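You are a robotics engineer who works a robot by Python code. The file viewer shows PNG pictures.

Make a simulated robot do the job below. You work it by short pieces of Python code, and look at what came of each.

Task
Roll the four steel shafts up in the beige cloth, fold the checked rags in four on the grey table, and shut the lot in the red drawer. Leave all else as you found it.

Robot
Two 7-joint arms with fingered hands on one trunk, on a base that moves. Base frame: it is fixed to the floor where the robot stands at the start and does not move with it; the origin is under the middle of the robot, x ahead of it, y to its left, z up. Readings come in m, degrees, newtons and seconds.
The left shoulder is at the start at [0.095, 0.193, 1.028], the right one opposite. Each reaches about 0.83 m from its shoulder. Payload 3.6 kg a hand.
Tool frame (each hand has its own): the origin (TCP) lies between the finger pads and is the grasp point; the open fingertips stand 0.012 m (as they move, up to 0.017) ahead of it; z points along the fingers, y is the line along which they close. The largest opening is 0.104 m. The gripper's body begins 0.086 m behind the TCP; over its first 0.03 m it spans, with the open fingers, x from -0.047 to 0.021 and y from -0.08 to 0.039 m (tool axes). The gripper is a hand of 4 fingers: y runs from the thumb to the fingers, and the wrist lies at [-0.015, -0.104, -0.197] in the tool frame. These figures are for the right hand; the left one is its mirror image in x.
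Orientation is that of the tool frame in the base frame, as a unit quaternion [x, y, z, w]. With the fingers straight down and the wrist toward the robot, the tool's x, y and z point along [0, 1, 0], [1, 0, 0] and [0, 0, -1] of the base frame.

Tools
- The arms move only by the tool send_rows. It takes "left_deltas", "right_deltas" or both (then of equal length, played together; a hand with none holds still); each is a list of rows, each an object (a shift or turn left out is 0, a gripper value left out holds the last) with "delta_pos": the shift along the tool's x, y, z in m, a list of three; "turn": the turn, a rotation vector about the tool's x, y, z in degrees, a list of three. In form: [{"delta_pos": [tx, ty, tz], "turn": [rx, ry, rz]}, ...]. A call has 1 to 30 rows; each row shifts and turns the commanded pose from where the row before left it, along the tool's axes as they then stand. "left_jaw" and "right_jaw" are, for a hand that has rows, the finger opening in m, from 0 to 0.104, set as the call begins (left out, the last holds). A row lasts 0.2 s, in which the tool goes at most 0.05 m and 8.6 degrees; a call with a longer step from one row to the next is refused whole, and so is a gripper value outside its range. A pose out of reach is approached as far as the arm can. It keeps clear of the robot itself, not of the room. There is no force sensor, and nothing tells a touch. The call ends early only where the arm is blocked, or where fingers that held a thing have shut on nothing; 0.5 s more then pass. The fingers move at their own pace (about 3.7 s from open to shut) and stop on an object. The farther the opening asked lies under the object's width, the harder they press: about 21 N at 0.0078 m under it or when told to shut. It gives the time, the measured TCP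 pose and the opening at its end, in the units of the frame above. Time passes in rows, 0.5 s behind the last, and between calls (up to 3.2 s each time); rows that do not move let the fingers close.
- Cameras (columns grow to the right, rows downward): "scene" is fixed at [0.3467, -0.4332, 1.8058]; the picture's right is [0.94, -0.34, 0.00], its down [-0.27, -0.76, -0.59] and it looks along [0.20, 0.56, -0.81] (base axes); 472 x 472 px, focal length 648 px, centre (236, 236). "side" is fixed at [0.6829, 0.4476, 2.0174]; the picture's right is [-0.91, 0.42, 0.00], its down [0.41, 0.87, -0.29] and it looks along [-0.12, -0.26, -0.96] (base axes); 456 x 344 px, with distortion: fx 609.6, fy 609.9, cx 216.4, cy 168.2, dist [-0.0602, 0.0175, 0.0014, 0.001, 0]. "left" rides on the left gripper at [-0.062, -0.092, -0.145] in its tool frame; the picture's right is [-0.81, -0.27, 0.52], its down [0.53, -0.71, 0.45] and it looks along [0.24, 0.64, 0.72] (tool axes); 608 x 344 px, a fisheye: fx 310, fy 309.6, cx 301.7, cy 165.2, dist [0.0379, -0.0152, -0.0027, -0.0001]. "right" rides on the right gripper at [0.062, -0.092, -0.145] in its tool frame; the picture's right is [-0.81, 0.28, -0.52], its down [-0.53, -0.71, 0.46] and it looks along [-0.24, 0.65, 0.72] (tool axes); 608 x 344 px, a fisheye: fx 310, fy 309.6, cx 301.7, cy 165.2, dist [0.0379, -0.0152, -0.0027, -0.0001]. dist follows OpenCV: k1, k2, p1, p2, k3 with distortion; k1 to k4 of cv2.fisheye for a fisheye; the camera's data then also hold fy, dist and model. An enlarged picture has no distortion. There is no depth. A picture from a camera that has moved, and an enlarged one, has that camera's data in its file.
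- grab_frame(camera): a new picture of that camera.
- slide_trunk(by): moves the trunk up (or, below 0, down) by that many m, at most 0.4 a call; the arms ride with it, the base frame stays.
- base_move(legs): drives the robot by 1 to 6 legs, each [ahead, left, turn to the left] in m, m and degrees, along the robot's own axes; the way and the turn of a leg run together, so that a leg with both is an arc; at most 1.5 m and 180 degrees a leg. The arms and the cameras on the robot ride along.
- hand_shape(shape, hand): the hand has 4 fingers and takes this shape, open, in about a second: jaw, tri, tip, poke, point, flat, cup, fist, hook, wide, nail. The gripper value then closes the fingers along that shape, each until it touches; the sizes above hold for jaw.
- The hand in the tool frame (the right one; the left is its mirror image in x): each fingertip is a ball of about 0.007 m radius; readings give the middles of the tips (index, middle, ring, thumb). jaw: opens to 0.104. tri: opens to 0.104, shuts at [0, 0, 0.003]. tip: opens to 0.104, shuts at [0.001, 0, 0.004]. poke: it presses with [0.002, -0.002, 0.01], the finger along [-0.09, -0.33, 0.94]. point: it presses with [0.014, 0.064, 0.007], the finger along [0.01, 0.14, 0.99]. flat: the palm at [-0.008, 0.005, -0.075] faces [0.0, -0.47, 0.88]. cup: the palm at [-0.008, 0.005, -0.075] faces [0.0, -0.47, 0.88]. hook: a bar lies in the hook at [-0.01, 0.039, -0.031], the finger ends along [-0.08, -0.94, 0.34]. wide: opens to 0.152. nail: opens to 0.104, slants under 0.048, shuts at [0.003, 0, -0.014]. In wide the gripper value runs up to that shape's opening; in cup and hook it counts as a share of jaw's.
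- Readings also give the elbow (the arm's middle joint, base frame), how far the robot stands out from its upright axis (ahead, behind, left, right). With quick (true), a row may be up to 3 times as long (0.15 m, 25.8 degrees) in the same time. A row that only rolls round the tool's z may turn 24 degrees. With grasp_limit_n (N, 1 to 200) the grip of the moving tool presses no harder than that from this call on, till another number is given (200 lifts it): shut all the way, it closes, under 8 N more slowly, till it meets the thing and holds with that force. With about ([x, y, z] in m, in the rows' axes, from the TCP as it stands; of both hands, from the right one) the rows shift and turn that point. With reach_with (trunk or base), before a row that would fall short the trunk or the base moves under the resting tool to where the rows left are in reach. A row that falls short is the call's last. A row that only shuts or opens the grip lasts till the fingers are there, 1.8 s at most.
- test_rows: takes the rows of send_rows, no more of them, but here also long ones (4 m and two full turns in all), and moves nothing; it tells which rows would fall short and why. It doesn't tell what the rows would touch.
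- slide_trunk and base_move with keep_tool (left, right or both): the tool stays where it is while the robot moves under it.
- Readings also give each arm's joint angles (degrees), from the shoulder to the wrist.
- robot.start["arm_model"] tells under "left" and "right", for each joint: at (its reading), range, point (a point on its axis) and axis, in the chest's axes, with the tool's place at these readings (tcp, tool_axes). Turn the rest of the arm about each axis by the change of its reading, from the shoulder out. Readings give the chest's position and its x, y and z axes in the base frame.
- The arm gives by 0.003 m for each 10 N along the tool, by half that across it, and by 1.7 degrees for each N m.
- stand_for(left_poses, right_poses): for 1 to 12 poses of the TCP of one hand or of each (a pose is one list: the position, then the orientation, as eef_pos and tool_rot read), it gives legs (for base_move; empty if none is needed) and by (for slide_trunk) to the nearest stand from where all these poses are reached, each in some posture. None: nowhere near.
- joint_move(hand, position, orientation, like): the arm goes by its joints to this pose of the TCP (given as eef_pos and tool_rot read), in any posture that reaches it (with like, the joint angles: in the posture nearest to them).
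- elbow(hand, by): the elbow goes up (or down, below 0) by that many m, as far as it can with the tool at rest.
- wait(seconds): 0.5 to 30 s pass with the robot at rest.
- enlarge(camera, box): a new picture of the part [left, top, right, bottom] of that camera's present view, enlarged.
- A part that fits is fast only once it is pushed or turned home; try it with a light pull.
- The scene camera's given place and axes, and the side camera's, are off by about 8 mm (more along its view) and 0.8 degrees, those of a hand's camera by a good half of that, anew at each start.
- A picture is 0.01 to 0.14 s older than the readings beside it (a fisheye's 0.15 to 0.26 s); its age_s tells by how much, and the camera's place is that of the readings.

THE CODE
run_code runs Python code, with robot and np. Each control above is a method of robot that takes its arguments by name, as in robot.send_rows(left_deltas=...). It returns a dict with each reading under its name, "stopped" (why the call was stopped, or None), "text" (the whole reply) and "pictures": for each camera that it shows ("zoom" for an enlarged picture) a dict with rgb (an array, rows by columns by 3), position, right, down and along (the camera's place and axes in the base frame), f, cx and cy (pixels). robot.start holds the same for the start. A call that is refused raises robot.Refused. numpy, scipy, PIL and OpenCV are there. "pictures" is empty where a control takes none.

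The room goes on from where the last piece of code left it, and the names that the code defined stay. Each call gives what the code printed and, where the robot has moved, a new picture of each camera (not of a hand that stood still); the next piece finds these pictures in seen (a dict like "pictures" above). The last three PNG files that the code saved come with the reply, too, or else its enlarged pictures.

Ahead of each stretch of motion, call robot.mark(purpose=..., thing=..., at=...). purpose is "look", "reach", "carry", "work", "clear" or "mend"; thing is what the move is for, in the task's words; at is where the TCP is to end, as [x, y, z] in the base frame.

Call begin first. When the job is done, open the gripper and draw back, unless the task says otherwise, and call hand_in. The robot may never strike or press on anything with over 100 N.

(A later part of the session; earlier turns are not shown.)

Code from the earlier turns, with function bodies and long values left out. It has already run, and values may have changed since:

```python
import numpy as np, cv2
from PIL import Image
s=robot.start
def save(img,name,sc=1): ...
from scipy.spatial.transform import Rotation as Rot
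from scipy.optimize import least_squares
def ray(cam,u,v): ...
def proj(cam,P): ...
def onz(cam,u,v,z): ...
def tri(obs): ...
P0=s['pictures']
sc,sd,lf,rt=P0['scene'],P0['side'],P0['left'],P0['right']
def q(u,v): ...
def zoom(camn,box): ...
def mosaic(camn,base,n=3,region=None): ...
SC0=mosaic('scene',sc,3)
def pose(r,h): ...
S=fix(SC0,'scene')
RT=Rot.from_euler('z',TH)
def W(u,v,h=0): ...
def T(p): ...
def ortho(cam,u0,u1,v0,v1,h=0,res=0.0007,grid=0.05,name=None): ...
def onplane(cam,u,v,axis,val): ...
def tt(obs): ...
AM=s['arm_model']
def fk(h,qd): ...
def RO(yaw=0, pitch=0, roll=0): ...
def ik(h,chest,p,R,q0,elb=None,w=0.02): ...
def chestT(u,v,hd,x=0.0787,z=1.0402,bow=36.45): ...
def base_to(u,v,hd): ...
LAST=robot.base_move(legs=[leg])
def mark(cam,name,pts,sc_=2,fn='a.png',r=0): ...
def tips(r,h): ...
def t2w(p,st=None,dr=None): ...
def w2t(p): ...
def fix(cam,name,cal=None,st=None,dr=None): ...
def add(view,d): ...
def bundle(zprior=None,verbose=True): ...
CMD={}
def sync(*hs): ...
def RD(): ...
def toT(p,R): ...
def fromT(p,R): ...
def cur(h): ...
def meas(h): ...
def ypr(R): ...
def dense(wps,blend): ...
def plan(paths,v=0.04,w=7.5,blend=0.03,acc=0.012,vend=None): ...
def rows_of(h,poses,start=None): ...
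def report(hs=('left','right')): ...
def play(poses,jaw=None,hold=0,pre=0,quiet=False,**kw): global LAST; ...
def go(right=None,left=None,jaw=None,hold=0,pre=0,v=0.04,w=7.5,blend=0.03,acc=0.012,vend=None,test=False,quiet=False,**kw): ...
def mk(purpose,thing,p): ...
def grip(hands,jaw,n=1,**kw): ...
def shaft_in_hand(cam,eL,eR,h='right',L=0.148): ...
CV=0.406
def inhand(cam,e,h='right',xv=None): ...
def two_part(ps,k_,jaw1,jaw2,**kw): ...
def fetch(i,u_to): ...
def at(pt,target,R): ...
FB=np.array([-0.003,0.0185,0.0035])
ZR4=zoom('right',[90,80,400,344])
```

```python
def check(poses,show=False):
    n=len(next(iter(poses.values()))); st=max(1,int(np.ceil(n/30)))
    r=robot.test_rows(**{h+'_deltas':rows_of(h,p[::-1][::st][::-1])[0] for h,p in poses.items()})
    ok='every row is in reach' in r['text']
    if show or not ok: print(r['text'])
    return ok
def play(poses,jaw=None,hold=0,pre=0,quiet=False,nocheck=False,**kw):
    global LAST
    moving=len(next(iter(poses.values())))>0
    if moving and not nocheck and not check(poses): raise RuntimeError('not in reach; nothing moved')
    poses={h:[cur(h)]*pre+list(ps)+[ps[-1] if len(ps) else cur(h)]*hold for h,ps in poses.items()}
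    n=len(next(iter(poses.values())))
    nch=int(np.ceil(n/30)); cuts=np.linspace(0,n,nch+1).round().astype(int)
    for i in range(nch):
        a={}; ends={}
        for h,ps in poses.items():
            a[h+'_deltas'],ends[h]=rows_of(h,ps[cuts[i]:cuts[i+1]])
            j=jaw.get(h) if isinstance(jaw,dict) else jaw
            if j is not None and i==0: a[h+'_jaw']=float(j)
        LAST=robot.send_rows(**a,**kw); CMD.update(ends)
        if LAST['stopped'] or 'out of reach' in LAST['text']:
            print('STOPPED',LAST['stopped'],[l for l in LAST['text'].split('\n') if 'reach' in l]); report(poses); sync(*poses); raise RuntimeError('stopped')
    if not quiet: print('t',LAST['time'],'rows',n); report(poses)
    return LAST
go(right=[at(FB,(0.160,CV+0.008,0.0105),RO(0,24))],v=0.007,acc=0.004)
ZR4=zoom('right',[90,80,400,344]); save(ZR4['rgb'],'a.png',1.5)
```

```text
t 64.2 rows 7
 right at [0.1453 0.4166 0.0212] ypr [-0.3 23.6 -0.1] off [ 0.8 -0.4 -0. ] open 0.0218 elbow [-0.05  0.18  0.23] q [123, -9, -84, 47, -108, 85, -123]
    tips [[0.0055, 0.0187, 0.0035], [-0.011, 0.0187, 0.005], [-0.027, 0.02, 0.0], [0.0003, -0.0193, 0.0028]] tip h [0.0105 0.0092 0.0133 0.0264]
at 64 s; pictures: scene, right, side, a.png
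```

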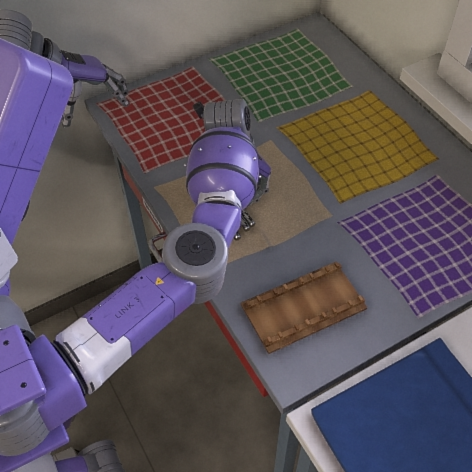

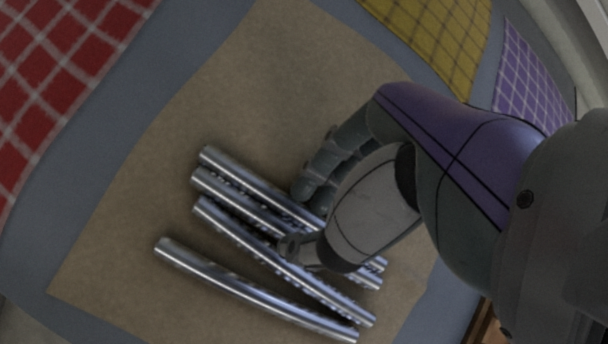

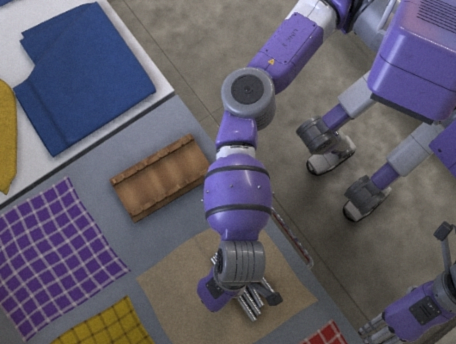

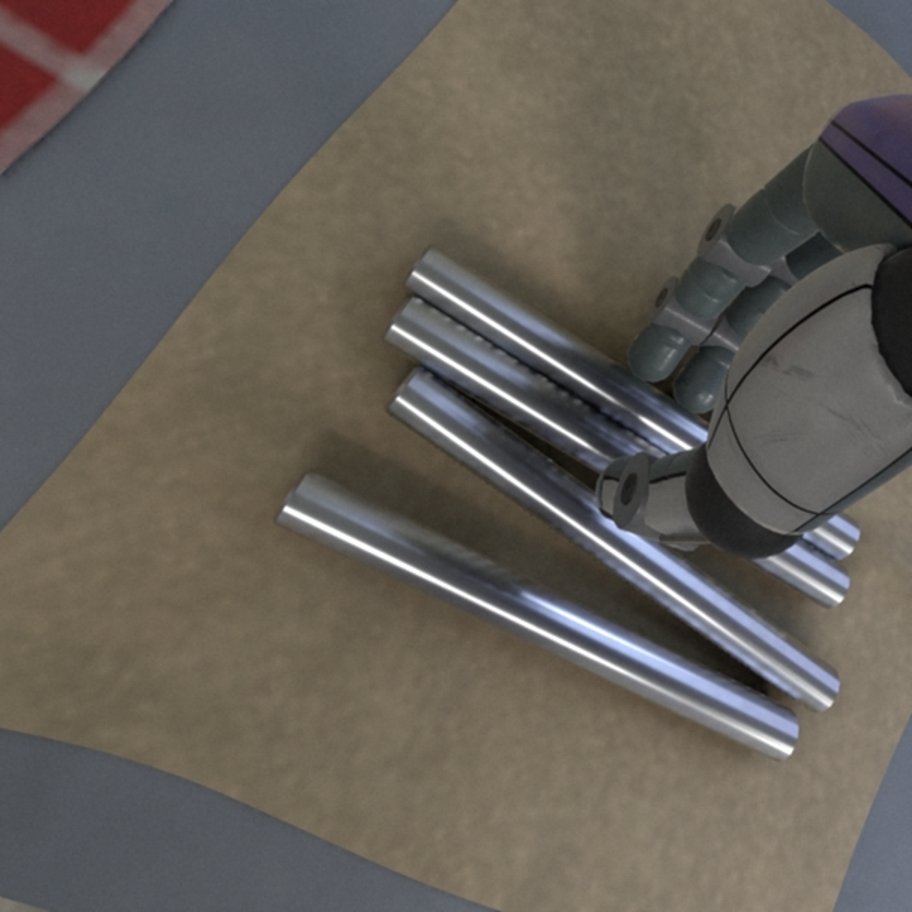

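```python
def look(camn,u0,u1,v0,v1,h=0.002):
    base=fix(P0[camn],camn) if camn in('scene','side') else fix(seen[camn],camn)
    uv=proj(base,[W(u,v,h) for u in(u0,u1) for v in(v0,v1)]); H,Wd=base['rgb'].shape[:2]
    l,t=np.maximum(uv.min(0),0); r,b=np.minimum(uv.max(0),[Wd,H])
    return fix(zoom(camn,[np.floor(l),np.floor(t),np.ceil(r),np.ceil(b)]),camn)
A_=look('side',0,0.33,0.25,0.56); B_=look('scene',0,0.33,0.25,0.56)
i1=ortho(A_,-0.02,0.34,0.24,0.58,0.002,res=0.0005); i2=ortho(B_,-0.02,0.34,0.24,0.58,0.002,res=0.0005)
save(np.hstack([i1,i2]),'a.png')
z=zoom('scene',[215,190,315,290]); save(z['rgb'],'b.png',2)
```

```text
at 64 s; pictures: a.png, b.png
```

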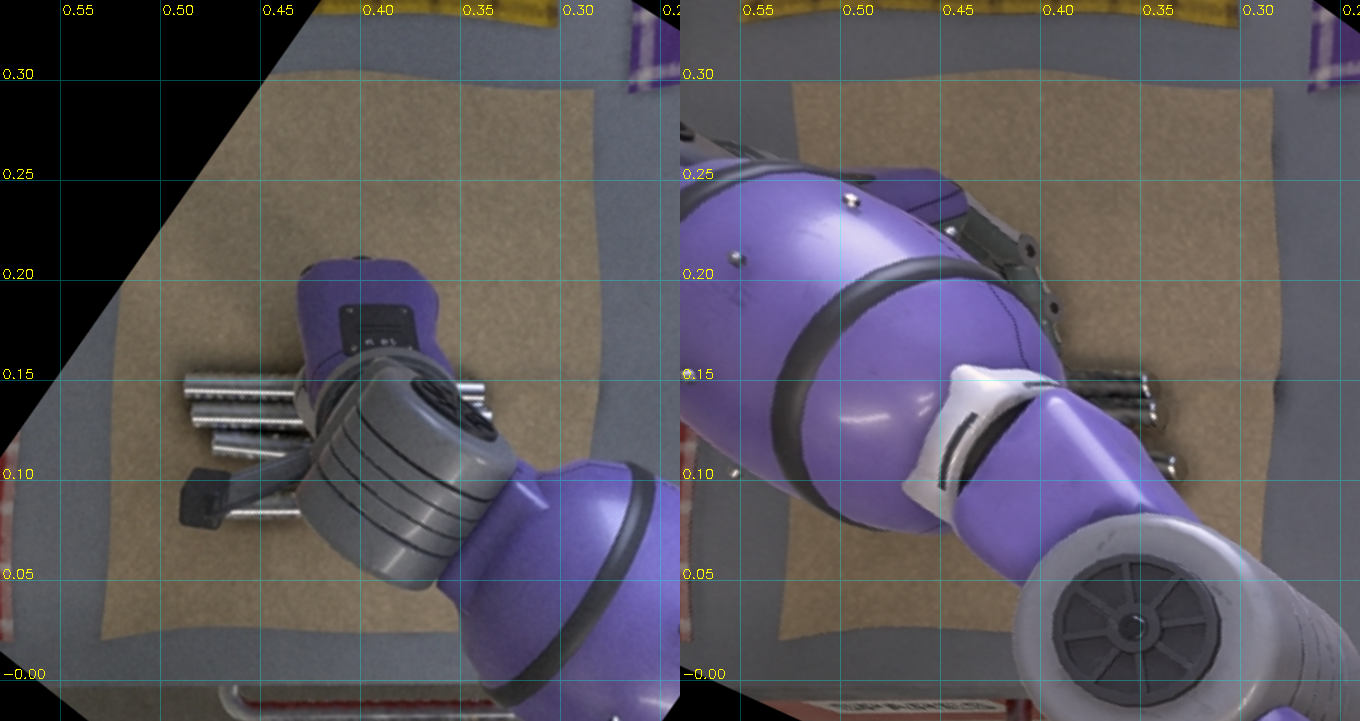

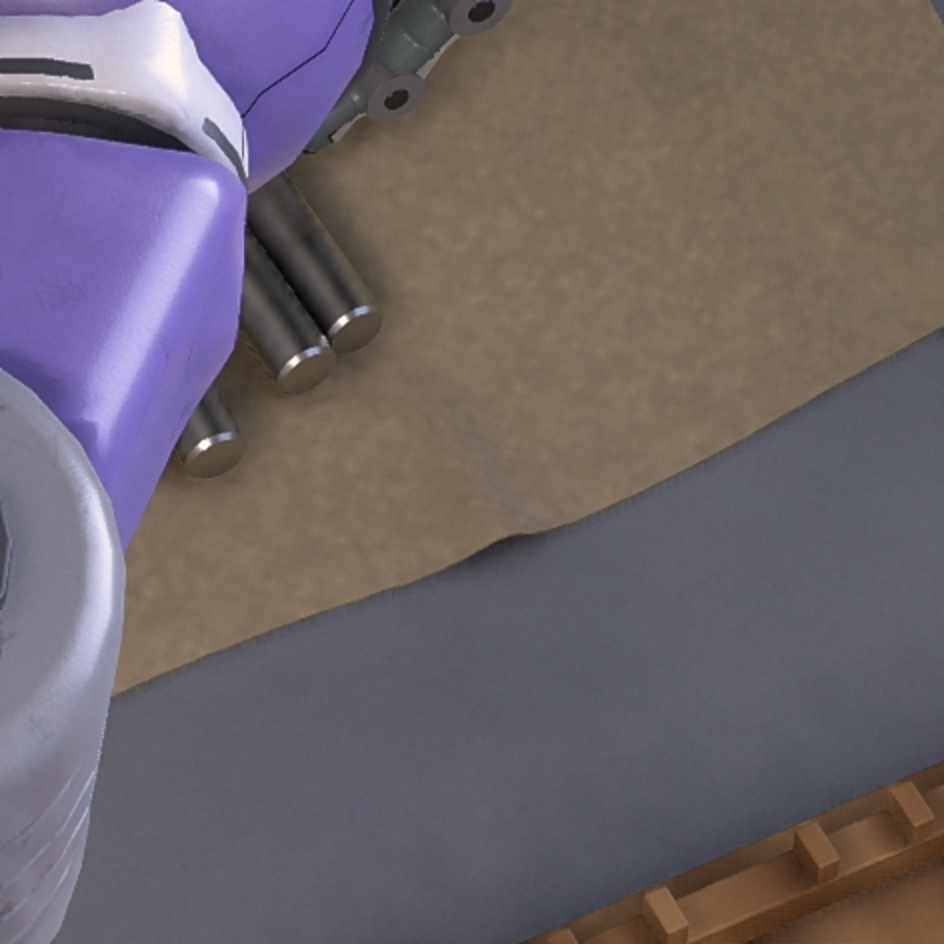

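```python
sync('left')
mk('reach','beige cloth',(0.046,0.309,0.012))
p,R=cur('right')
go(right=[((p[0]+0.006,p[1]-0.003,0.05),RO(0,18)),((0.05,0.315,0.055),RO()),((0.046,0.309,0.0125),RO())],
   left=[((-0.01,0.60,0.15),RO()),((0.046,0.525,0.075),RO()),((0.046,0.511,0.0125),RO())],jaw=0.030,v=0.028,acc=0.008,vend=0.003,blend=0.02)
ZR4=zoom('right',[200,120,400,320]); save(ZR4['rgb'],'a.png',1.5)
ZL=zoom('left',[210,120,410,320]); save(ZL['rgb'],'b.png',1.5)
```

```text
t 67.8 rows 15
 right at [0.0462 0.3095 0.0118] ypr [-0.1 -0.2 -0. ] off [ 0.2  0.5 -0.7] open 0.0286 elbow [-0.05  0.01  0.23] q [123, 22, -94, 118, -132, 91, -83]
    tips [[0.006, 0.0218, 0.0036], [-0.0105, 0.0221, 0.0039], [-0.0271, 0.0233, 0.0004], [0.0002, -0.0234, 0.0025]] tip h [0.0083 0.008  0.0115 0.0092]
 left at [0.0463 0.5111 0.0129] ypr [-0.2  0.1  0.1] off [0.3 0.1 0.4] open 0.0294 elbow [-0.2   0.73  0.36] q [-9, 126, 28, 130, 50, -47, 90]
    tips [[-0.0061, 0.0218, 0.0033], [0.011, 0.023, 0.0042], [0.027, 0.0231, 0.0005], [0.0003, -0.0235, 0.0032]] tip h [0.0096 0.0087 0.0124 0.0097]
at 68 s; pictures: scene, right, left, side, a.png, b.png
```

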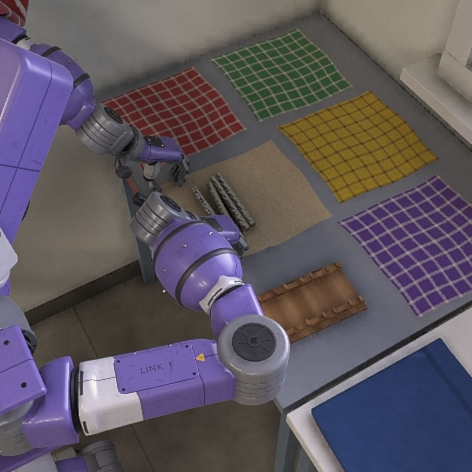

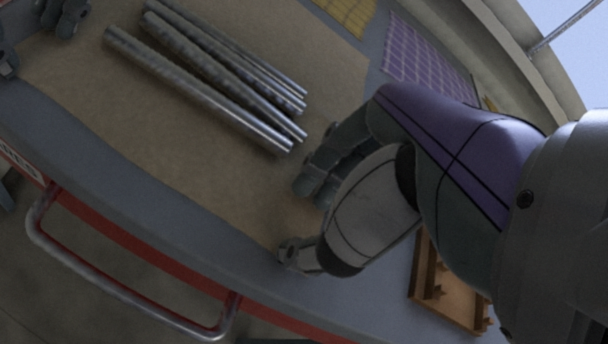

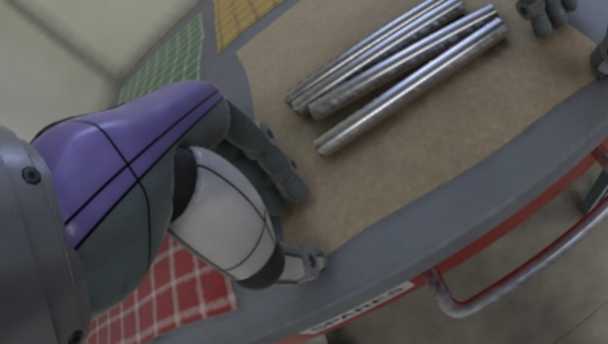

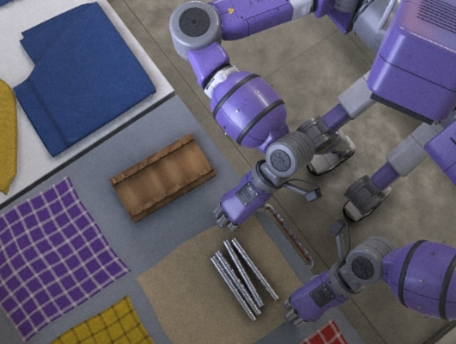

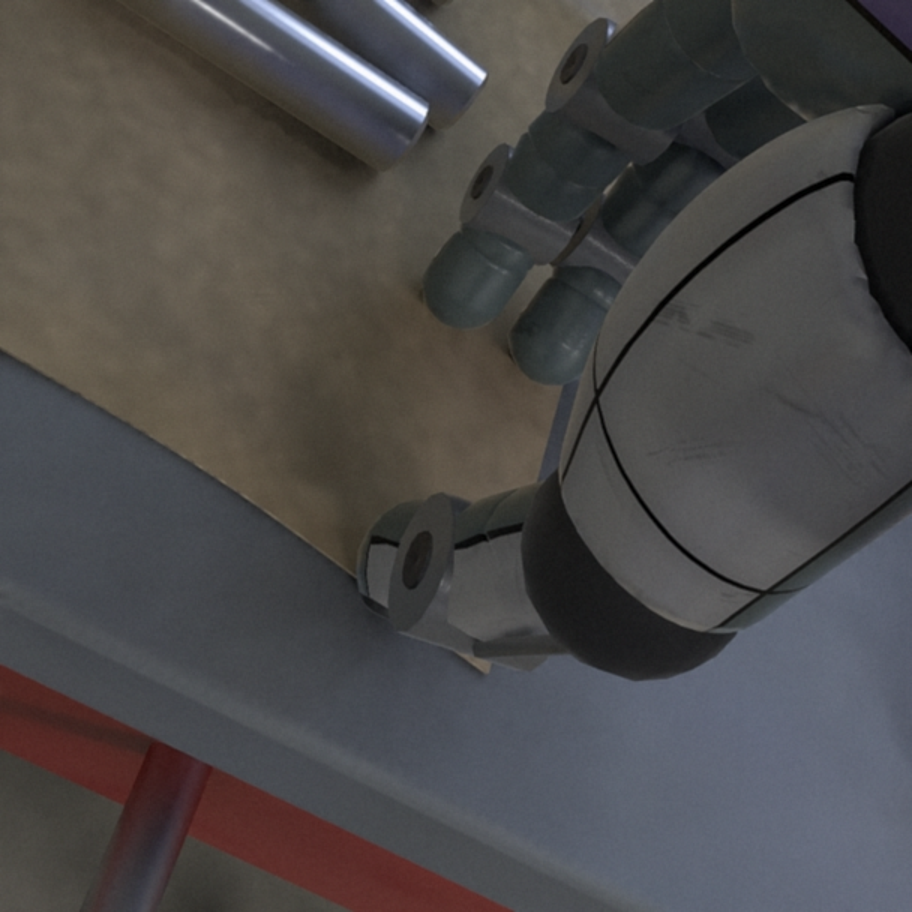

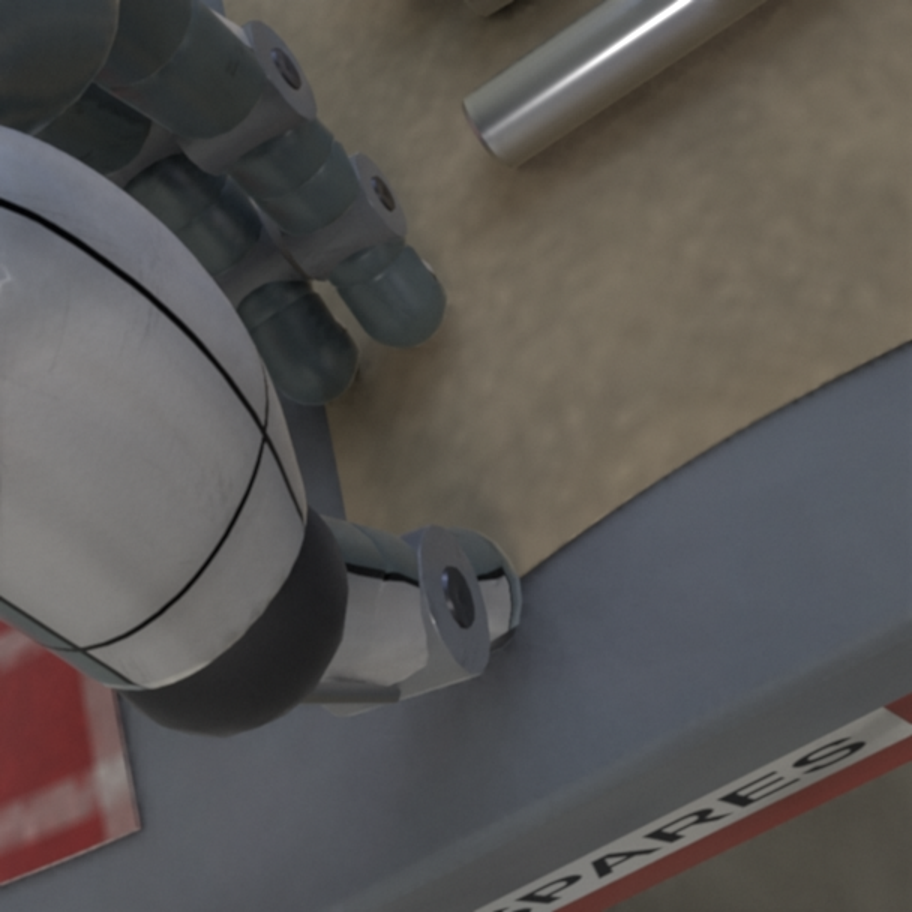

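```python
z=zoom('scene',[0,0,110,110]); save(z['rgb'],'a.png',2)
print(LAST['text'])
```

```text
time: 67.8
left_eef_pos: [0.4952, 0.4315, 0.7939]
left_tool_rot: [0.644, 0.765, 0.0, -0.001]
left_opening: 0.0294
left_shape: jaw
left_fingertips: [[-0.0061, 0.0218, 0.0033], [0.011, 0.023, 0.0042], [0.027, 0.0231, 0.0005], [0.0003, -0.0235, 0.0032]]
left_joint angles: [-9.4, 126.3, 28.4, 130.3, 49.7, -47.1, 89.9]
left_elbow: [0.215, 0.599, 1.146]
right_eef_pos: [0.53, 0.233, 0.7928]
right_tool_rot: [0.643, 0.765, 0.001, 0.001]
right_opening: 0.0286
right_shape: jaw
right_fingertips: [[0.006, 0.0218, 0.0036], [-0.0105, 0.0221, 0.0039], [-0.0271, 0.0233, 0.0004], [0.0002, -0.0234, 0.0025]]
right_joint angles: [123.2, 22.3, -94.1, 118.1, -132.2, 91.3, -82.9]
right_elbow: [0.482, -0.084, 1.009]
left joints allow a turn about the tool's z of: [40.0, -110.0]
right joints allow a turn about the tool's z of: [280.0, -60.0]
trunk travel left (down, up): [-0.256, 0.28]
robot x, y, heading: [0.0431, 0.126, 10.3]
stands out: [0.56, 0.29, 0.51, 0.34]
chest position: [0.1211, 0.1389, 1.0398]
chest axes: [[0.7911, 0.1444, -0.5944], [-0.1796, 0.9837, 0.0], [0.5847, 0.1067, 0.8042]]
at 68 s; pictures: a.png
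```

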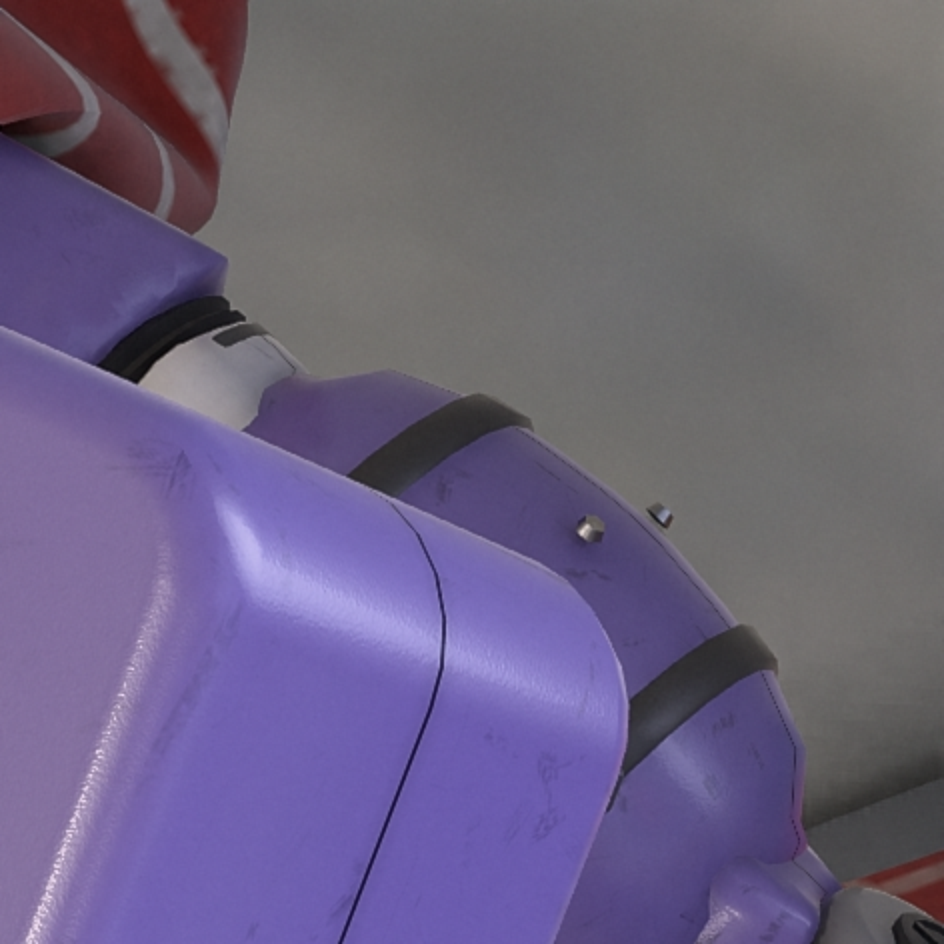

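```python
mk('mend','red striped cloth on the wall (left elbow clear of it)',cur('left')[0])
LAST=robot.elbow(hand='left',by=-0.10); report(['left']); print([l for l in LAST['text'].split('\n') if 'elbow' in l or 'stands' in l or 'stop' in l])
z=zoom('scene',[0,0,110,110]); save(z['rgb'],'a.png',2)
```

```text
left at [0.0461 0.5111 0.0123] ypr [-0.2  0.2  0.1] off [ 0.1  0.1 -0.2] open 0.0294 elbow [-0.21  0.76  0.27] q [-39, 113, 65, 130, 51, -63, 74]
    tips [[-0.0061, 0.0218, 0.0033], [0.011, 0.023, 0.0042], [0.027, 0.0231, 0.0005], [0.0003, -0.0235, 0.0032]] tip h [0.0089 0.008  0.0118 0.0092]
['left_elbow: [0.193, 0.63, 1.053]', 'right_elbow: [0.482, -0.084, 1.009]', 'stands out: [0.56, 0.29, 0.54, 0.34]']
at 70 s; pictures: scene, side, a.png
```

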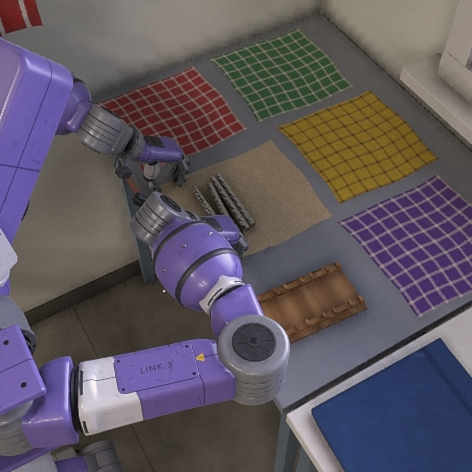

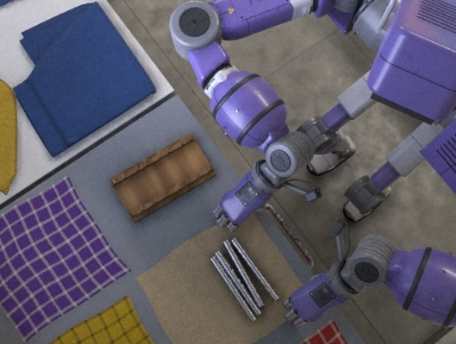

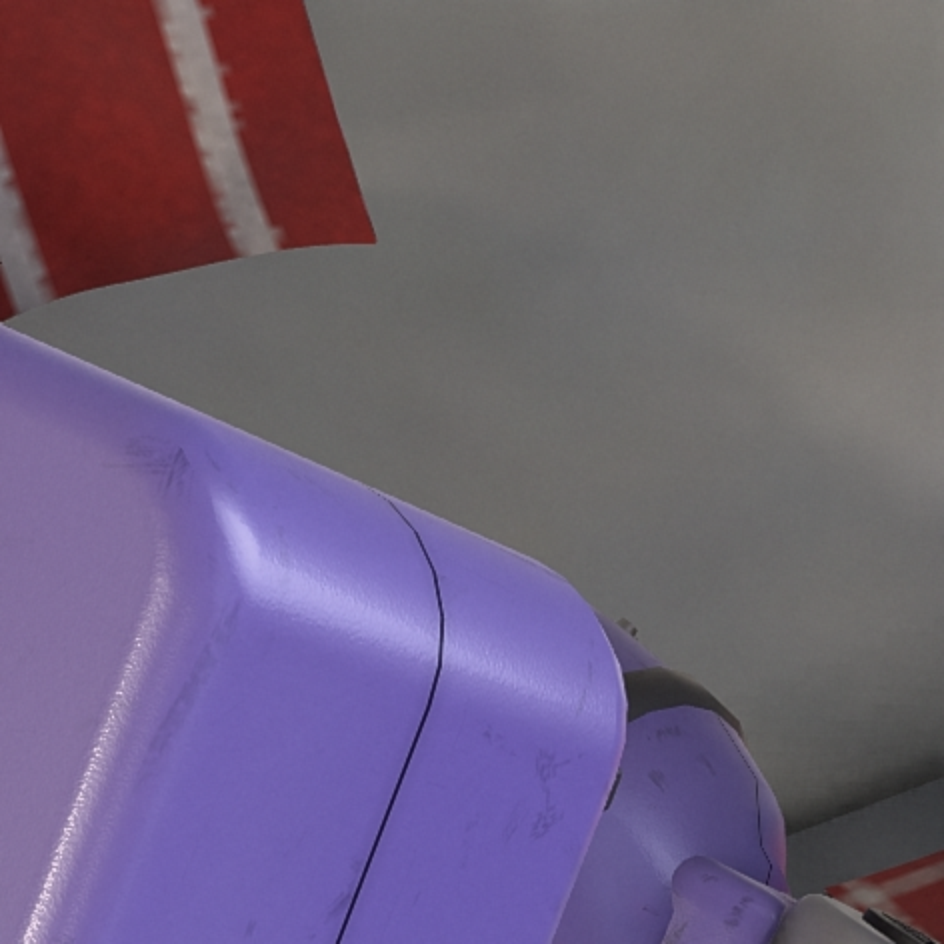

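```python
ims=[]
for i in range(3):
    r=robot.grab_frame(camera='scene'); print(r.get('time'),r['pictures']['scene']['age_s'])
    ims.append(r['pictures']['scene']['rgb'][:110,:110])
save(np.hstack([P0['scene']['rgb'][:110,:110]]+ims),'a.png',3)
```

```text
None 0.05
None 0.05
None 0.05
at 70 s; pictures: a.png
```

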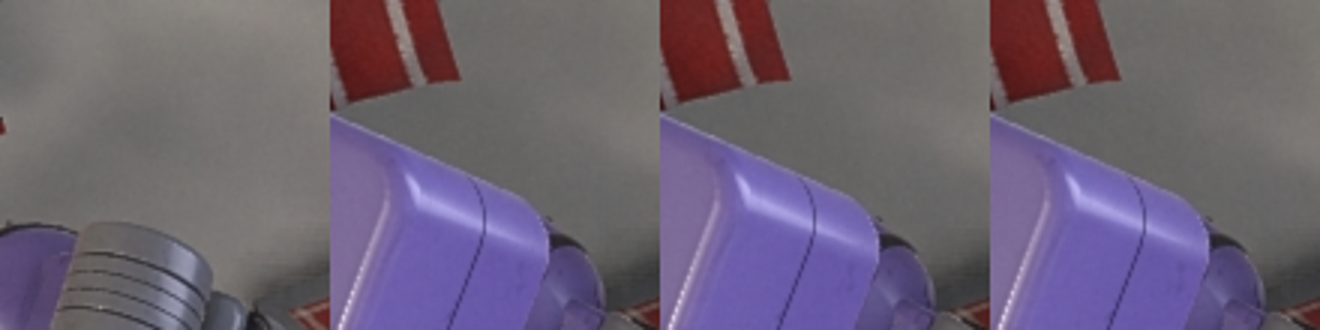

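```python
import os,glob
fs=sorted(glob.glob('*scene*.png')); print(fs)
ims=[np.array(Image.open(f).convert('RGB'))[:90,:90] for f in fs]
while len(ims)%6: ims.append(ims[0]*0)
save(np.vstack([np.hstack(ims[i:i+6]) for i in range(0,len(ims),6)]),'a.png',2.5)
S=fix(SC0,'scene')
for vv in(0.85,0.8,0.75,0.7): print(vv,onplane(S,3,125,1,vv),onplane(S,376/944*330,242/944*330,1,vv),onplane(S,0,320/944*330,1,vv),onplane(S,303/944*330,0,1,vv))
```

```text
[]
Traceback (most recent call last):
  File "code39", line 6, in <module>
    save(np.vstack([np.hstack(ims[i:i+6]) for i in range(0,len(ims),6)]),'a.png',2.5)
         ~~~~~~~~~^^^^^^^^^^^^^^^^^^^^^^^^^^^^^^^^^^^^^^^^^^^^^^^^^^^^^^
ValueError: need at least one array to concatenate
at 70 s; pictures: none, as the robot has not moved
```

```python
S=fix(SC0,'scene')
for vv in(0.85,0.8,0.75,0.7): print(vv,onplane(S,3,125,1,vv),onplane(S,376/944*330,242/944*330,1,vv),onplane(S,0,320/944*330,1,vv),onplane(S,303/944*330,0,1,vv))
C=np.array(LAST['chest axes']).T; c=np.array(LAST['chest position'])
p,R,pts,ax=fk('left',LAST['left_joint angles']); print(np.array([T(C@x+c) for x in pts]))
save(lf['rgb'],'a.png',2)
```

```text
0.85 [-0.1361  0.85    0.2144] [-0.0474  0.85    0.2128] [-0.1349  0.85    0.2244] [-0.0474  0.85    0.2775]
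0.8 [-0.1408  0.8     0.2491] [-0.0559  0.8     0.2475] [-0.1397  0.8     0.2586] [-0.056   0.8     0.3095]
0.75 [-0.1455  0.75    0.2838] [-0.0645  0.75    0.2823] [-0.1445  0.75    0.2929] [-0.0645  0.75    0.3415]
0.7 [-0.1503  0.7     0.3185] [-0.073   0.7     0.3171] [-0.1493  0.7     0.3271] [-0.0731  0.7     0.3734]
[[-0.3547  0.4134  0.2474]
 [-0.355   0.4814  0.2474]
 [-0.3205  0.5679  0.2566]
 [-0.2133  0.7598  0.2724]
 [-0.1451  0.6946  0.2515]
 [-0.0543  0.5261  0.2101]
 [-0.0213  0.526   0.1661]]
at 70 s; pictures: a.png
```

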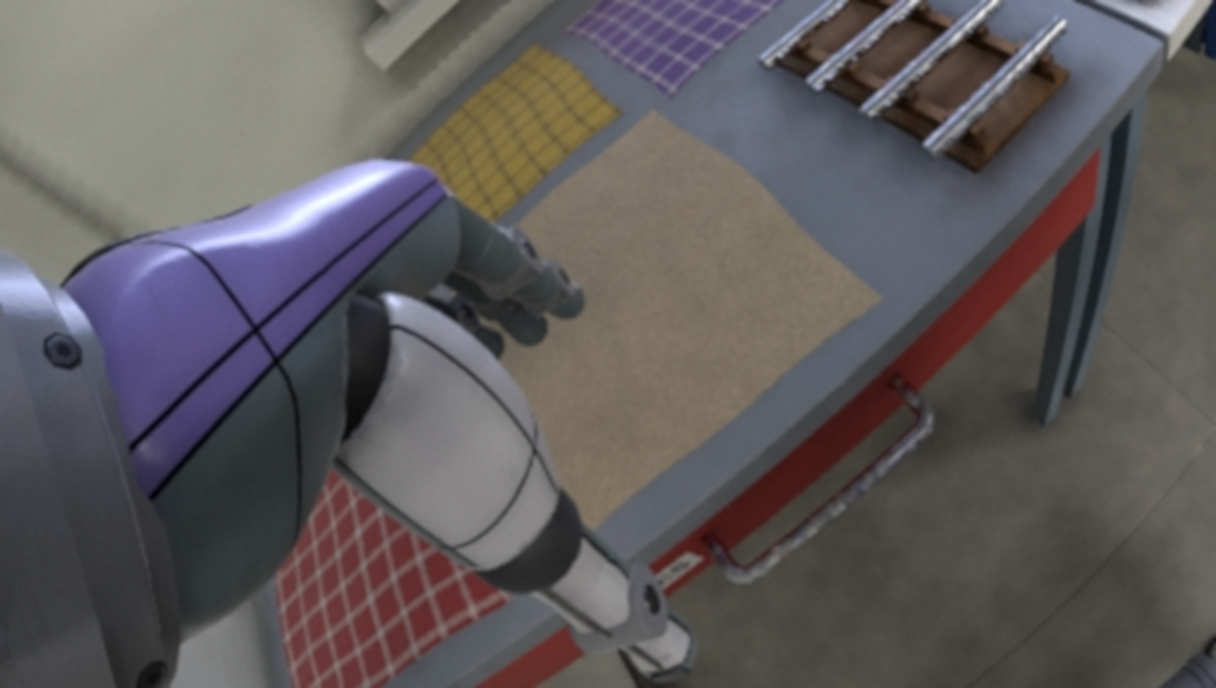

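```python
LAST=robot.elbow(hand='left',by=-0.15); report(['left']); print([l for l in LAST['text'].split('\n') if 'elbow' in l or 'stands' in l or 'stop' in l])
z=zoom('scene',[0,0,110,110]); save(z['rgb'],'a.png',2)
```

```text
left at [0.046  0.5112 0.0125] ypr [-0.2  0.2  0. ] off [0.  0.2 0. ] open 0.0294 elbow [-0.22  0.76  0.22] q [-66, 111, 96, 130, 50, -72, 66]
    tips [[-0.0061, 0.0218, 0.0033], [0.011, 0.023, 0.0042], [0.027, 0.0231, 0.0005], [0.0003, -0.0235, 0.0032]] tip h [0.0091 0.0082 0.0119 0.0094]
['left_elbow: [0.185, 0.632, 1.002]', 'right_elbow: [0.482, -0.084, 1.009]', 'stands out: [0.56, 0.29, 0.54, 0.34]']
at 72 s; pictures: scene, side, a.png
```

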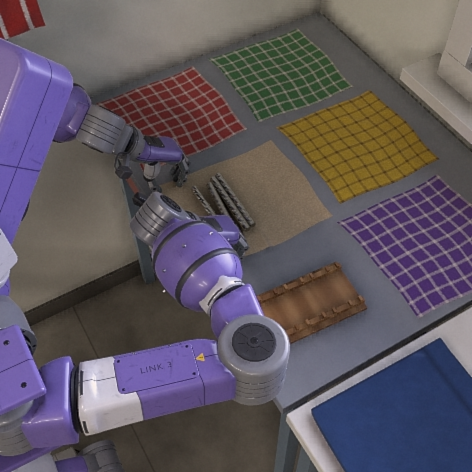

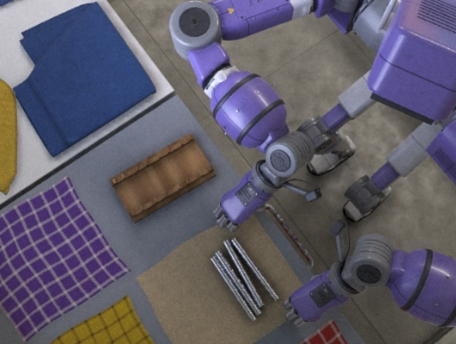

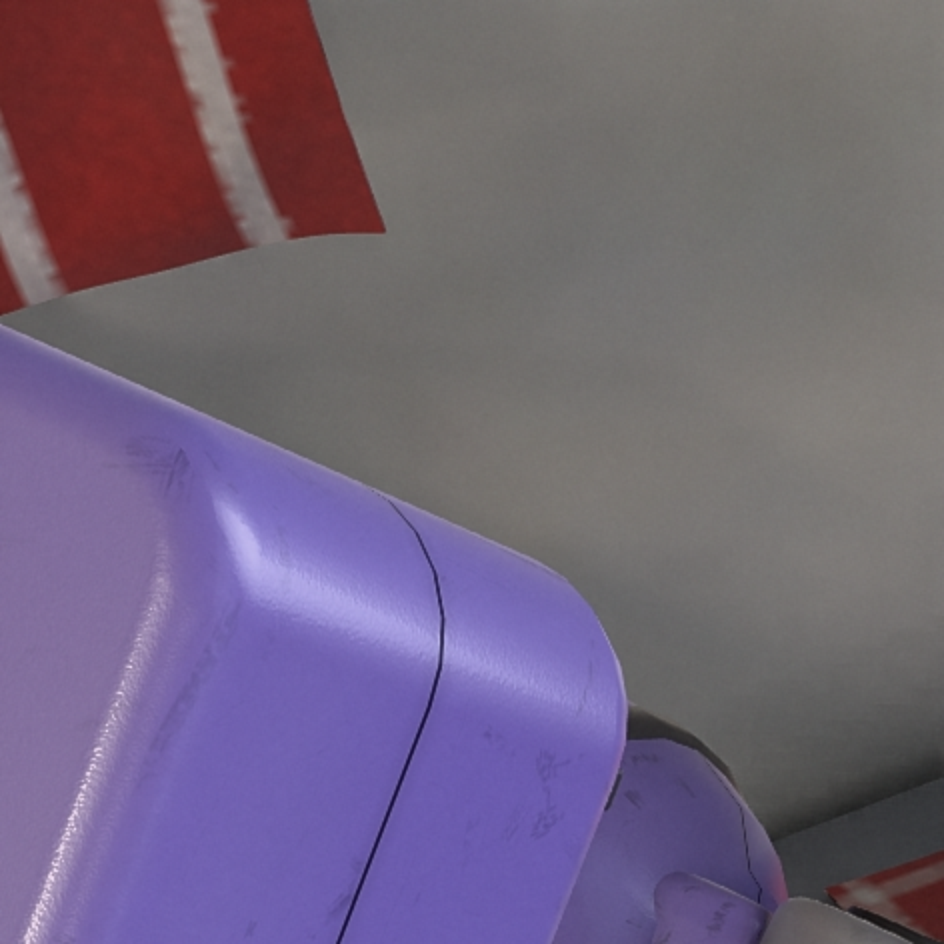

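```python
sync()
Rk=RO(95,-38); pk=np.array([0.09,0.30,0.27])
def handcam(h,p,R):
    sg=1 if h=='right' else -1
    pw,Rw=W(*p),RT*R
    c=dict(P0[h]); p0,R0_=pose(s,h)
    for k_ in('right','down','along'): c[k_]=Rw.apply(R0_.inv().apply(P0[h][k_]))
    c['position']=pw+Rw.apply(R0_.inv().apply(P0[h]['position']-p0)); return c
for tgt in[(-0.06,0.8,0.25),(-0.35,0.8,0.25),(-0.06,0.8,0.7),(-0.35,0.8,0.7)]: print(tgt,proj(handcam('right',pk,Rk),W(*tgt)))
go(right=[((0.05,0.30,0.07),RO(5,-2)),(pk,Rk)],test=True);
```

```text
(-0.06, 0.8, 0.25) [[232.5458  95.0596]]
(-0.35, 0.8, 0.25) [[132.66    28.8028]]
(-0.06, 0.8, 0.7) [[351.4471 -63.7227]]
(-0.35, 0.8, 0.7) [[ 247.9366 -120.0061]]
right hand would fall short: row 12, 13, 14, 15, 16, 17 (row 12: joint 7 at its end (1 is at the shoulder); short by 0.016 m and 7.0 degrees; another posture of the arm reaches the last pose; with reach_with the robot looks for a place from which the rows are in reach)
right fingertips at the last pose, as now bent (base frame): [[0.565, 0.249, 1.062], [0.58, 0.253, 1.061], [0.596, 0.256, 1.065], [0.579, 0.216, 1.034]]
at 73 s; pictures: scene, side
```

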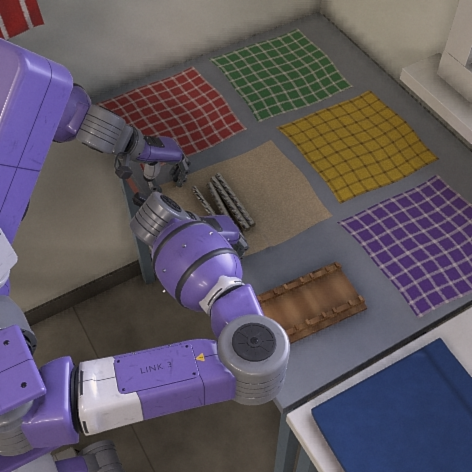

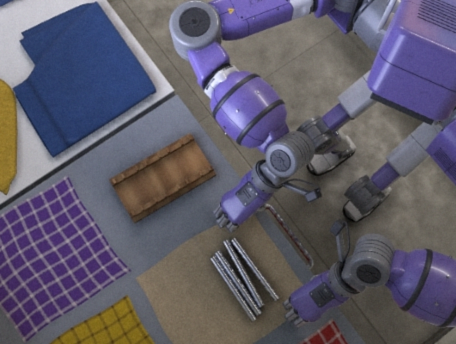

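```python
def chest_now():
    C=RT.inv().as_matrix()@RD().as_matrix()@np.array(LAST['chest axes']).T
    return T(t2w(LAST['chest position'])),C
def fkT(h,qd,chest=None):
    c,C=chest or chest_now(); p,R,pts,_=fk(h,qd)
    return C@p+c,Rot.from_matrix(C@R),(C@pts.T).T+c
TG=np.array([W(*t) for t in[(-0.03,0.8,0.22),(-0.38,0.8,0.25),(-0.03,0.8,0.72),(-0.38,0.8,0.72)]])
q0=np.array(LAST['right_joint angles']); rg=np.array(AM['right']['range'])
def cost(qd):
    p,R,pts=fkT('right',qd); cam=handcam('right',p,R); uv=proj(cam,TG); cp=T(cam['position'])
    r=list((qd-q0)/100)
    r+=list(np.maximum(0,25-uv[:,0])/10)+list(np.maximum(0,uv[:,0]-290)/10)+list(np.maximum(0,15-uv[:,1])/10)+list(np.maximum(0,uv[:,1]-325)/10)
    r+=[max(0,0.12-p[2])*50,max(0,0.06-cp[0])*50,max(0,0.25-cp[2])*50,max(0,p[1]-0.36)*50,max(0,0.12-pts[3][2])*50,max(0,0.13-pts[5][2])*50]
    return np.array(r)
best=[]
rng=np.random.default_rng(0)
for i in range(14):
    o=least_squares(cost,np.clip(q0+rng.normal(0,35,7)*(i>0),rg[:,0]+9,rg[:,1]-9),bounds=(rg[:,0]+8,rg[:,1]-8),max_nfev=80); best.append((o.cost,o.x))
best.sort(key=lambda a:a[0])
for c_,x in best[:5]:
    p,R,pts=fkT('right',x); print(round(c_,2),np.round(x),p,np.round(ypr(R)),pts[3],pts[5],np.round(proj(handcam('right',p,R),TG)).tolist())
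```

```text
0.42 [114.  21. -32.  95. -71.  73. -84.] [0.0145 0.3602 0.4057] [37. 29. 93.] [-0.0599 -0.0013  0.2084] [0.0495 0.1413 0.4354] [[275.0, 182.0], [243.0, 325.0], [25.0, 157.0], [38.0, 325.0]]
0.42 [114.  21. -32.  95. -71.  73. -84.] [0.0145 0.3602 0.4057] [37. 29. 93.] [-0.0599 -0.0013  0.2084] [0.0495 0.1413 0.4354] [[275.0, 182.0], [243.0, 325.0], [25.0, 157.0], [38.0, 325.0]]
0.76 [ 114.   31.  -64.   80.  -25.   71. -110.] [0.0395 0.3351 0.2922] [ 72.  41. 123.] [-0.0772 -0.0398  0.1969] [0.1401 0.1364 0.2716] [[246.0, 102.0], [266.0, 234.0], [25.0, 181.0], [101.0, 293.0]]
1.19 [ 133.   33.  -77.   84. -156.  -46. -135.] [0.0868 0.3601 0.4321] [163. -52. -86.] [-0.0809 -0.0513  0.2844] [0.1124 0.1473 0.3682] [[34.0, 211.0], [25.0, 35.0], [266.0, 143.0], [222.0, 15.0]]
30.7 [ 119.   63. -106.   13. -144.  -32.  -49.] [ 0.1948 -0.4425  0.1811] [-67. -26.  69.] [-0.188  -0.168   0.2174] [-0.0258 -0.4057  0.186 ] [[-3.0, 347.0], [307.0, 162.0], [-34.0, 180.0], [316.0, 165.0]]
at 73 s; pictures: none, as the robot has not moved
```

```python
q1_=best[0][1]
wp=[fkT('right',q0+(q1_-q0)*t)[:2] for t in(0.35,0.7,1.0)]
wp=[((0.046,0.309,0.04),RO())]+wp
print([(np.round(p,2),np.round(ypr(R))) for p,R in wp])
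mk('look','red striped cloth on the wall',wp[-1][0])
go(right=wp,v=0.04,blend=0.04,hold=1)
save(LAST['pictures']['right']['rgb'],'a.png',2)
```

```text
[(array([0.05, 0.31, 0.04]), array([0., 0., 0.])), (array([0.03, 0.38, 0.11]), array([-0., 17., 24.])), (array([0.02, 0.4 , 0.25]), array([15., 30., 58.])), (array([0.01, 0.36, 0.41]), array([37., 29., 93.]))]
t 77.2 rows 18
 right at [0.015  0.3599 0.4058] ypr [36.6 29.2 92.3] off [ 0.4 -0.3  0.1] open 0.0312 elbow [-0.06 -0.02  0.22] q [117, 25, -38, 95, -67, 69, -85]
    tips [[0.0052, 0.0225, 0.0027], [-0.0105, 0.0221, 0.0039], [-0.0271, 0.0233, 0.0004], [0.0002, -0.0234, 0.0025]] tip h [0.3994 0.386  0.3708 0.4175]
Traceback (most recent call last):
  File "code44", line 8, in <module>
    save(LAST['pictures']['right']['rgb'],'a.png',2)
         ~~~~~~~~~~~~~~~~^^^^^^^^^
KeyError: 'right'
at 77 s; pictures: scene, right, side
```

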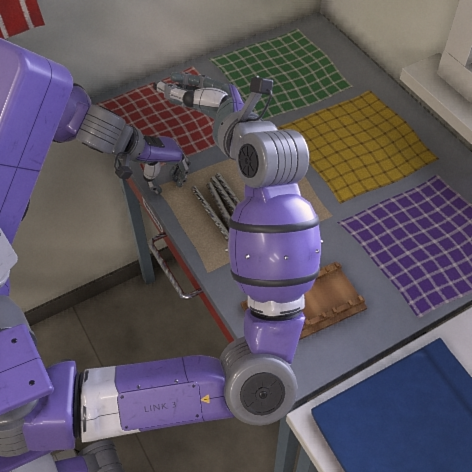

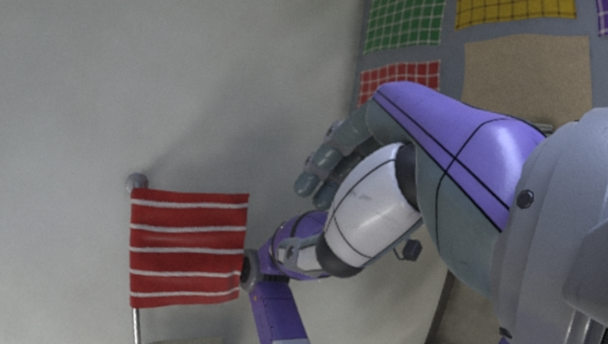

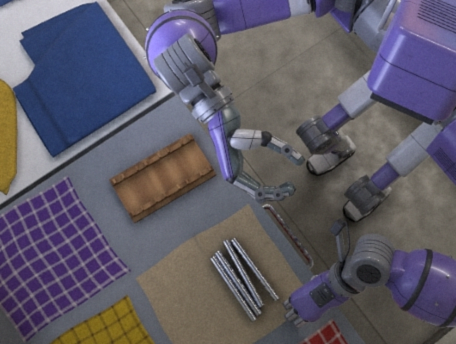

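```python
ZT1=zoom('right',[90,140,300,344]); save(ZT1['rgb'],'a.png',2)
ZT2=zoom('scene',[0,0,110,110])
```

```text
at 77 s; pictures: a.png
```

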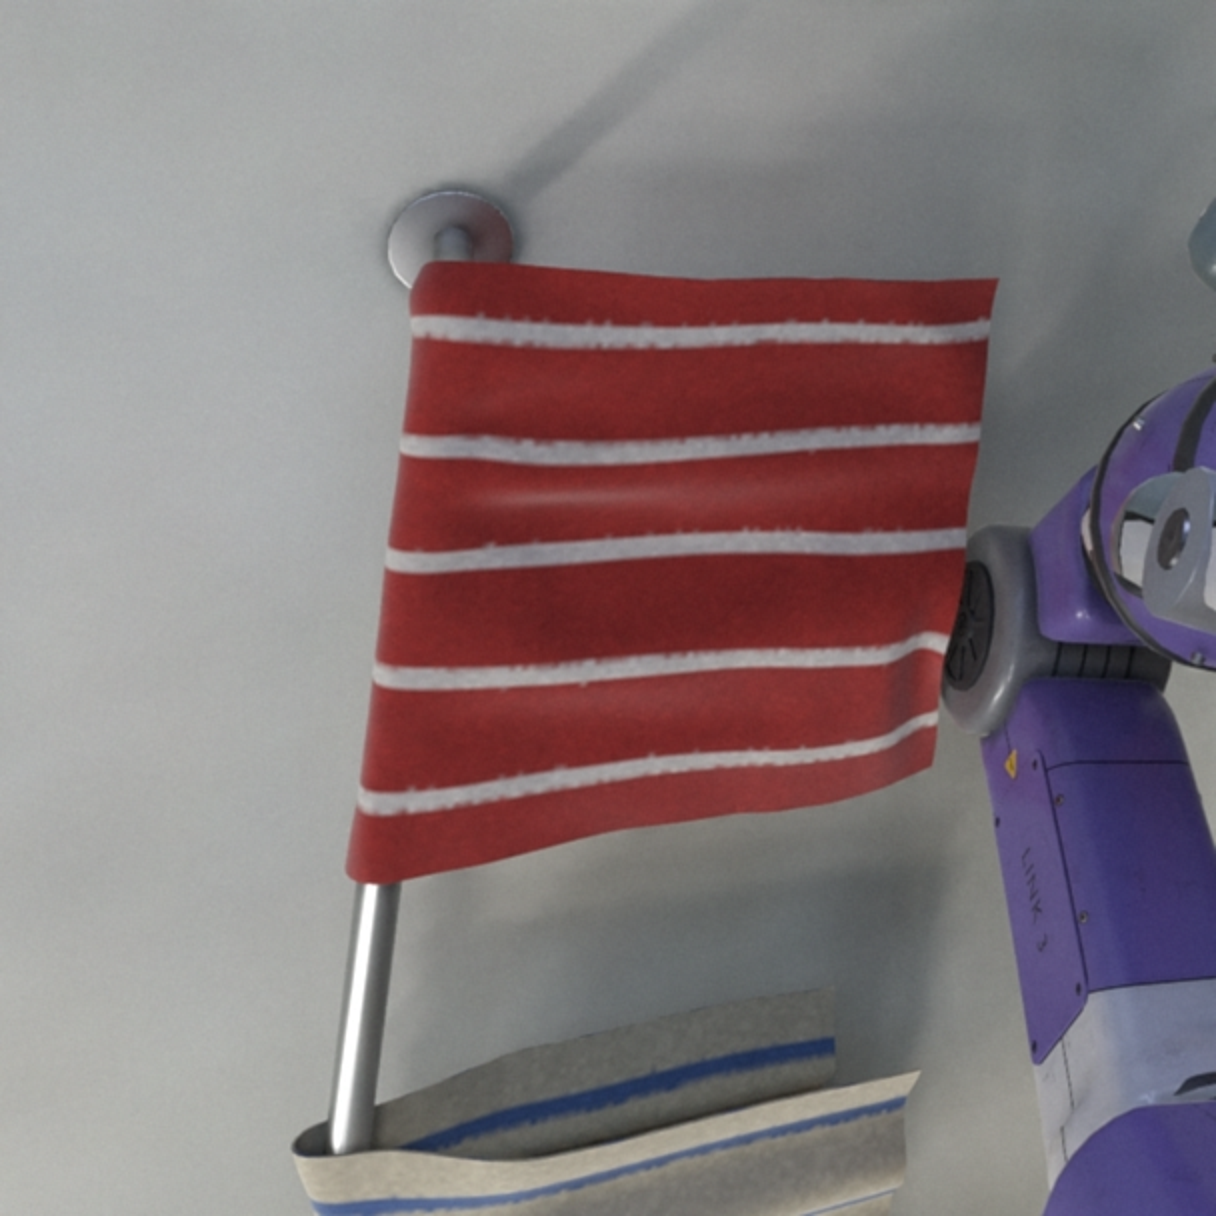

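```python
C_=fix(ZT1,'right'); S_=fix(ZT2,'scene')
print('corner',tt([(C_,999/2,278/2),(S_,385/2,231/2)]))
print('stripe1',tt([(C_,990/2,328/2),(S_,270/2,242/2)]),'stripe2',tt([(C_,979/2,432/2),(S_,45/2,298/2)]))
print('rose',onplane(C_,451/2,248/2,1,0.868))
for vv in(0.73,0.76,0.79):
  print(vv)
  for n,e in dict(topfar=(425,263),topnear=(360,882),botnear=(933,766),botfar=(999,278),rail=(380,885),rail2=(351,1150),paletop=(300,1150),palebot=(921,1071),paleback=(835,990)).items(): print('  ',n,onplane(C_,e[0]/2,e[1]/2,1,vv))
print(T(C_['position']))
```

```text
corner (array([-0.057 ,  0.7684,  0.2751]), [0.0036, 0.0036])
stripe1 (array([-0.0812,  0.7766,  0.2741]), [0.0019, 0.0019]) stripe2 (array([-0.1311,  0.7824,  0.2717]), [0.0006, 0.0006])
rose [-0.0758  0.868   0.4936]
0.73
   topfar [-0.0532  0.73    0.5026]
   topnear [-0.2794  0.73    0.5   ]
   botnear [-0.2645  0.73    0.2902]
   botfar [-0.0467  0.73    0.2936]
   rail [-0.2817  0.73    0.4937]
   rail2 [-0.3845  0.73    0.4928]
   paletop [-0.3798  0.73    0.5087]
   palebot [-0.4111  0.73    0.274 ]
   paleback [-0.3619  0.73    0.3194]
0.76
   topfar [-0.0597  0.76    0.5026]
   topnear [-0.2988  0.76    0.4999]
   botnear [-0.2831  0.76    0.2781]
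   botfar [-0.0529  0.76    0.2816]
   rail [-0.3013  0.76    0.4932]
   rail2 [-0.41    0.76    0.4923]
   paletop [-0.405   0.76    0.5091]
   palebot [-0.4381  0.76    0.261 ]
   paleback [-0.3861  0.76    0.3089]
0.79
   topfar [-0.0662  0.79    0.5026]
   topnear [-0.3183  0.79    0.4998]
   botnear [-0.3017  0.79    0.2659]
   botfar [-0.059   0.79    0.2697]
   rail [-0.3208  0.79    0.4927]
   rail2 [-0.4355  0.79    0.4917]
   paletop [-0.4302  0.79    0.5095]
   palebot [-0.4651  0.79    0.2479]
   paleback [-0.4102  0.79    0.2985]
[0.0604 0.2061 0.5019]
at 77 s; pictures: none, as the robot has not moved
```

```python
sync()
mk('mend','red striped towel (set it back on its rail)',(-0.285,0.785,0.44))
p,R=cur('left')
play({'left':[(p+np.array([0,0,0.012]),R),(p+np.array([-0.005,0,0.028]),R)]})
leg=base_to(-0.57,0.18,0); print(leg)
LAST=robot.base_move(legs=[leg]); sync(); report(); print(LAST['robot x, y, heading'],LAST['stopped'])
ZT3=zoom('right',[90,110,300,320]); save(ZT3['rgb'],'a.png',2)
```

```text
t 78.1 rows 2
 left at [0.0407 0.5109 0.0403] ypr [-0.2  0.1  0.1] off [-0.5 -0.1 -0.2] open 0.0294 elbow [-0.22  0.77  0.24] q [-57, 110, 92, 132, 55, -73, 66]
    tips [[-0.0061, 0.0218, 0.0033], [0.011, 0.023, 0.0042], [0.027, 0.0231, 0.0005], [0.0003, -0.0235, 0.0032]] tip h [0.037  0.0361 0.0398 0.0371]
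[-0.12089330665822295, -0.10931130429301762, -0.15000000000000036]
 left at [-0.0779  0.4014  0.0406] ypr [-0.3  0.2  0. ] off [0. 0. 0.] open 0.0294 elbow [-0.34  0.66  0.24] q [-57, 110, 92, 132, 55, -73, 66]
    tips [[-0.0061, 0.0218, 0.0033], [0.011, 0.023, 0.0042], [0.027, 0.0231, 0.0005], [0.0003, -0.0235, 0.0032]] tip h [0.0372 0.0363 0.04   0.0375]
 right at [-0.1043  0.2509  0.4061] ypr [36.6 28.9 92.6] off [0. 0. 0.] open 0.0312 elbow [-0.18 -0.13  0.22] q [117, 25, -38, 95, -67, 69, -85]
    tips [[0.0052, 0.0225, 0.0027], [-0.0105, 0.0221, 0.0039], [-0.0271, 0.0233, 0.0004], [0.0002, -0.0234, 0.0025]] tip h [0.3999 0.3864 0.3712 0.4177]
[-0.0576, -0.0021, 10.7] None
at 81 s; pictures: scene, right, left, side, a.png
```

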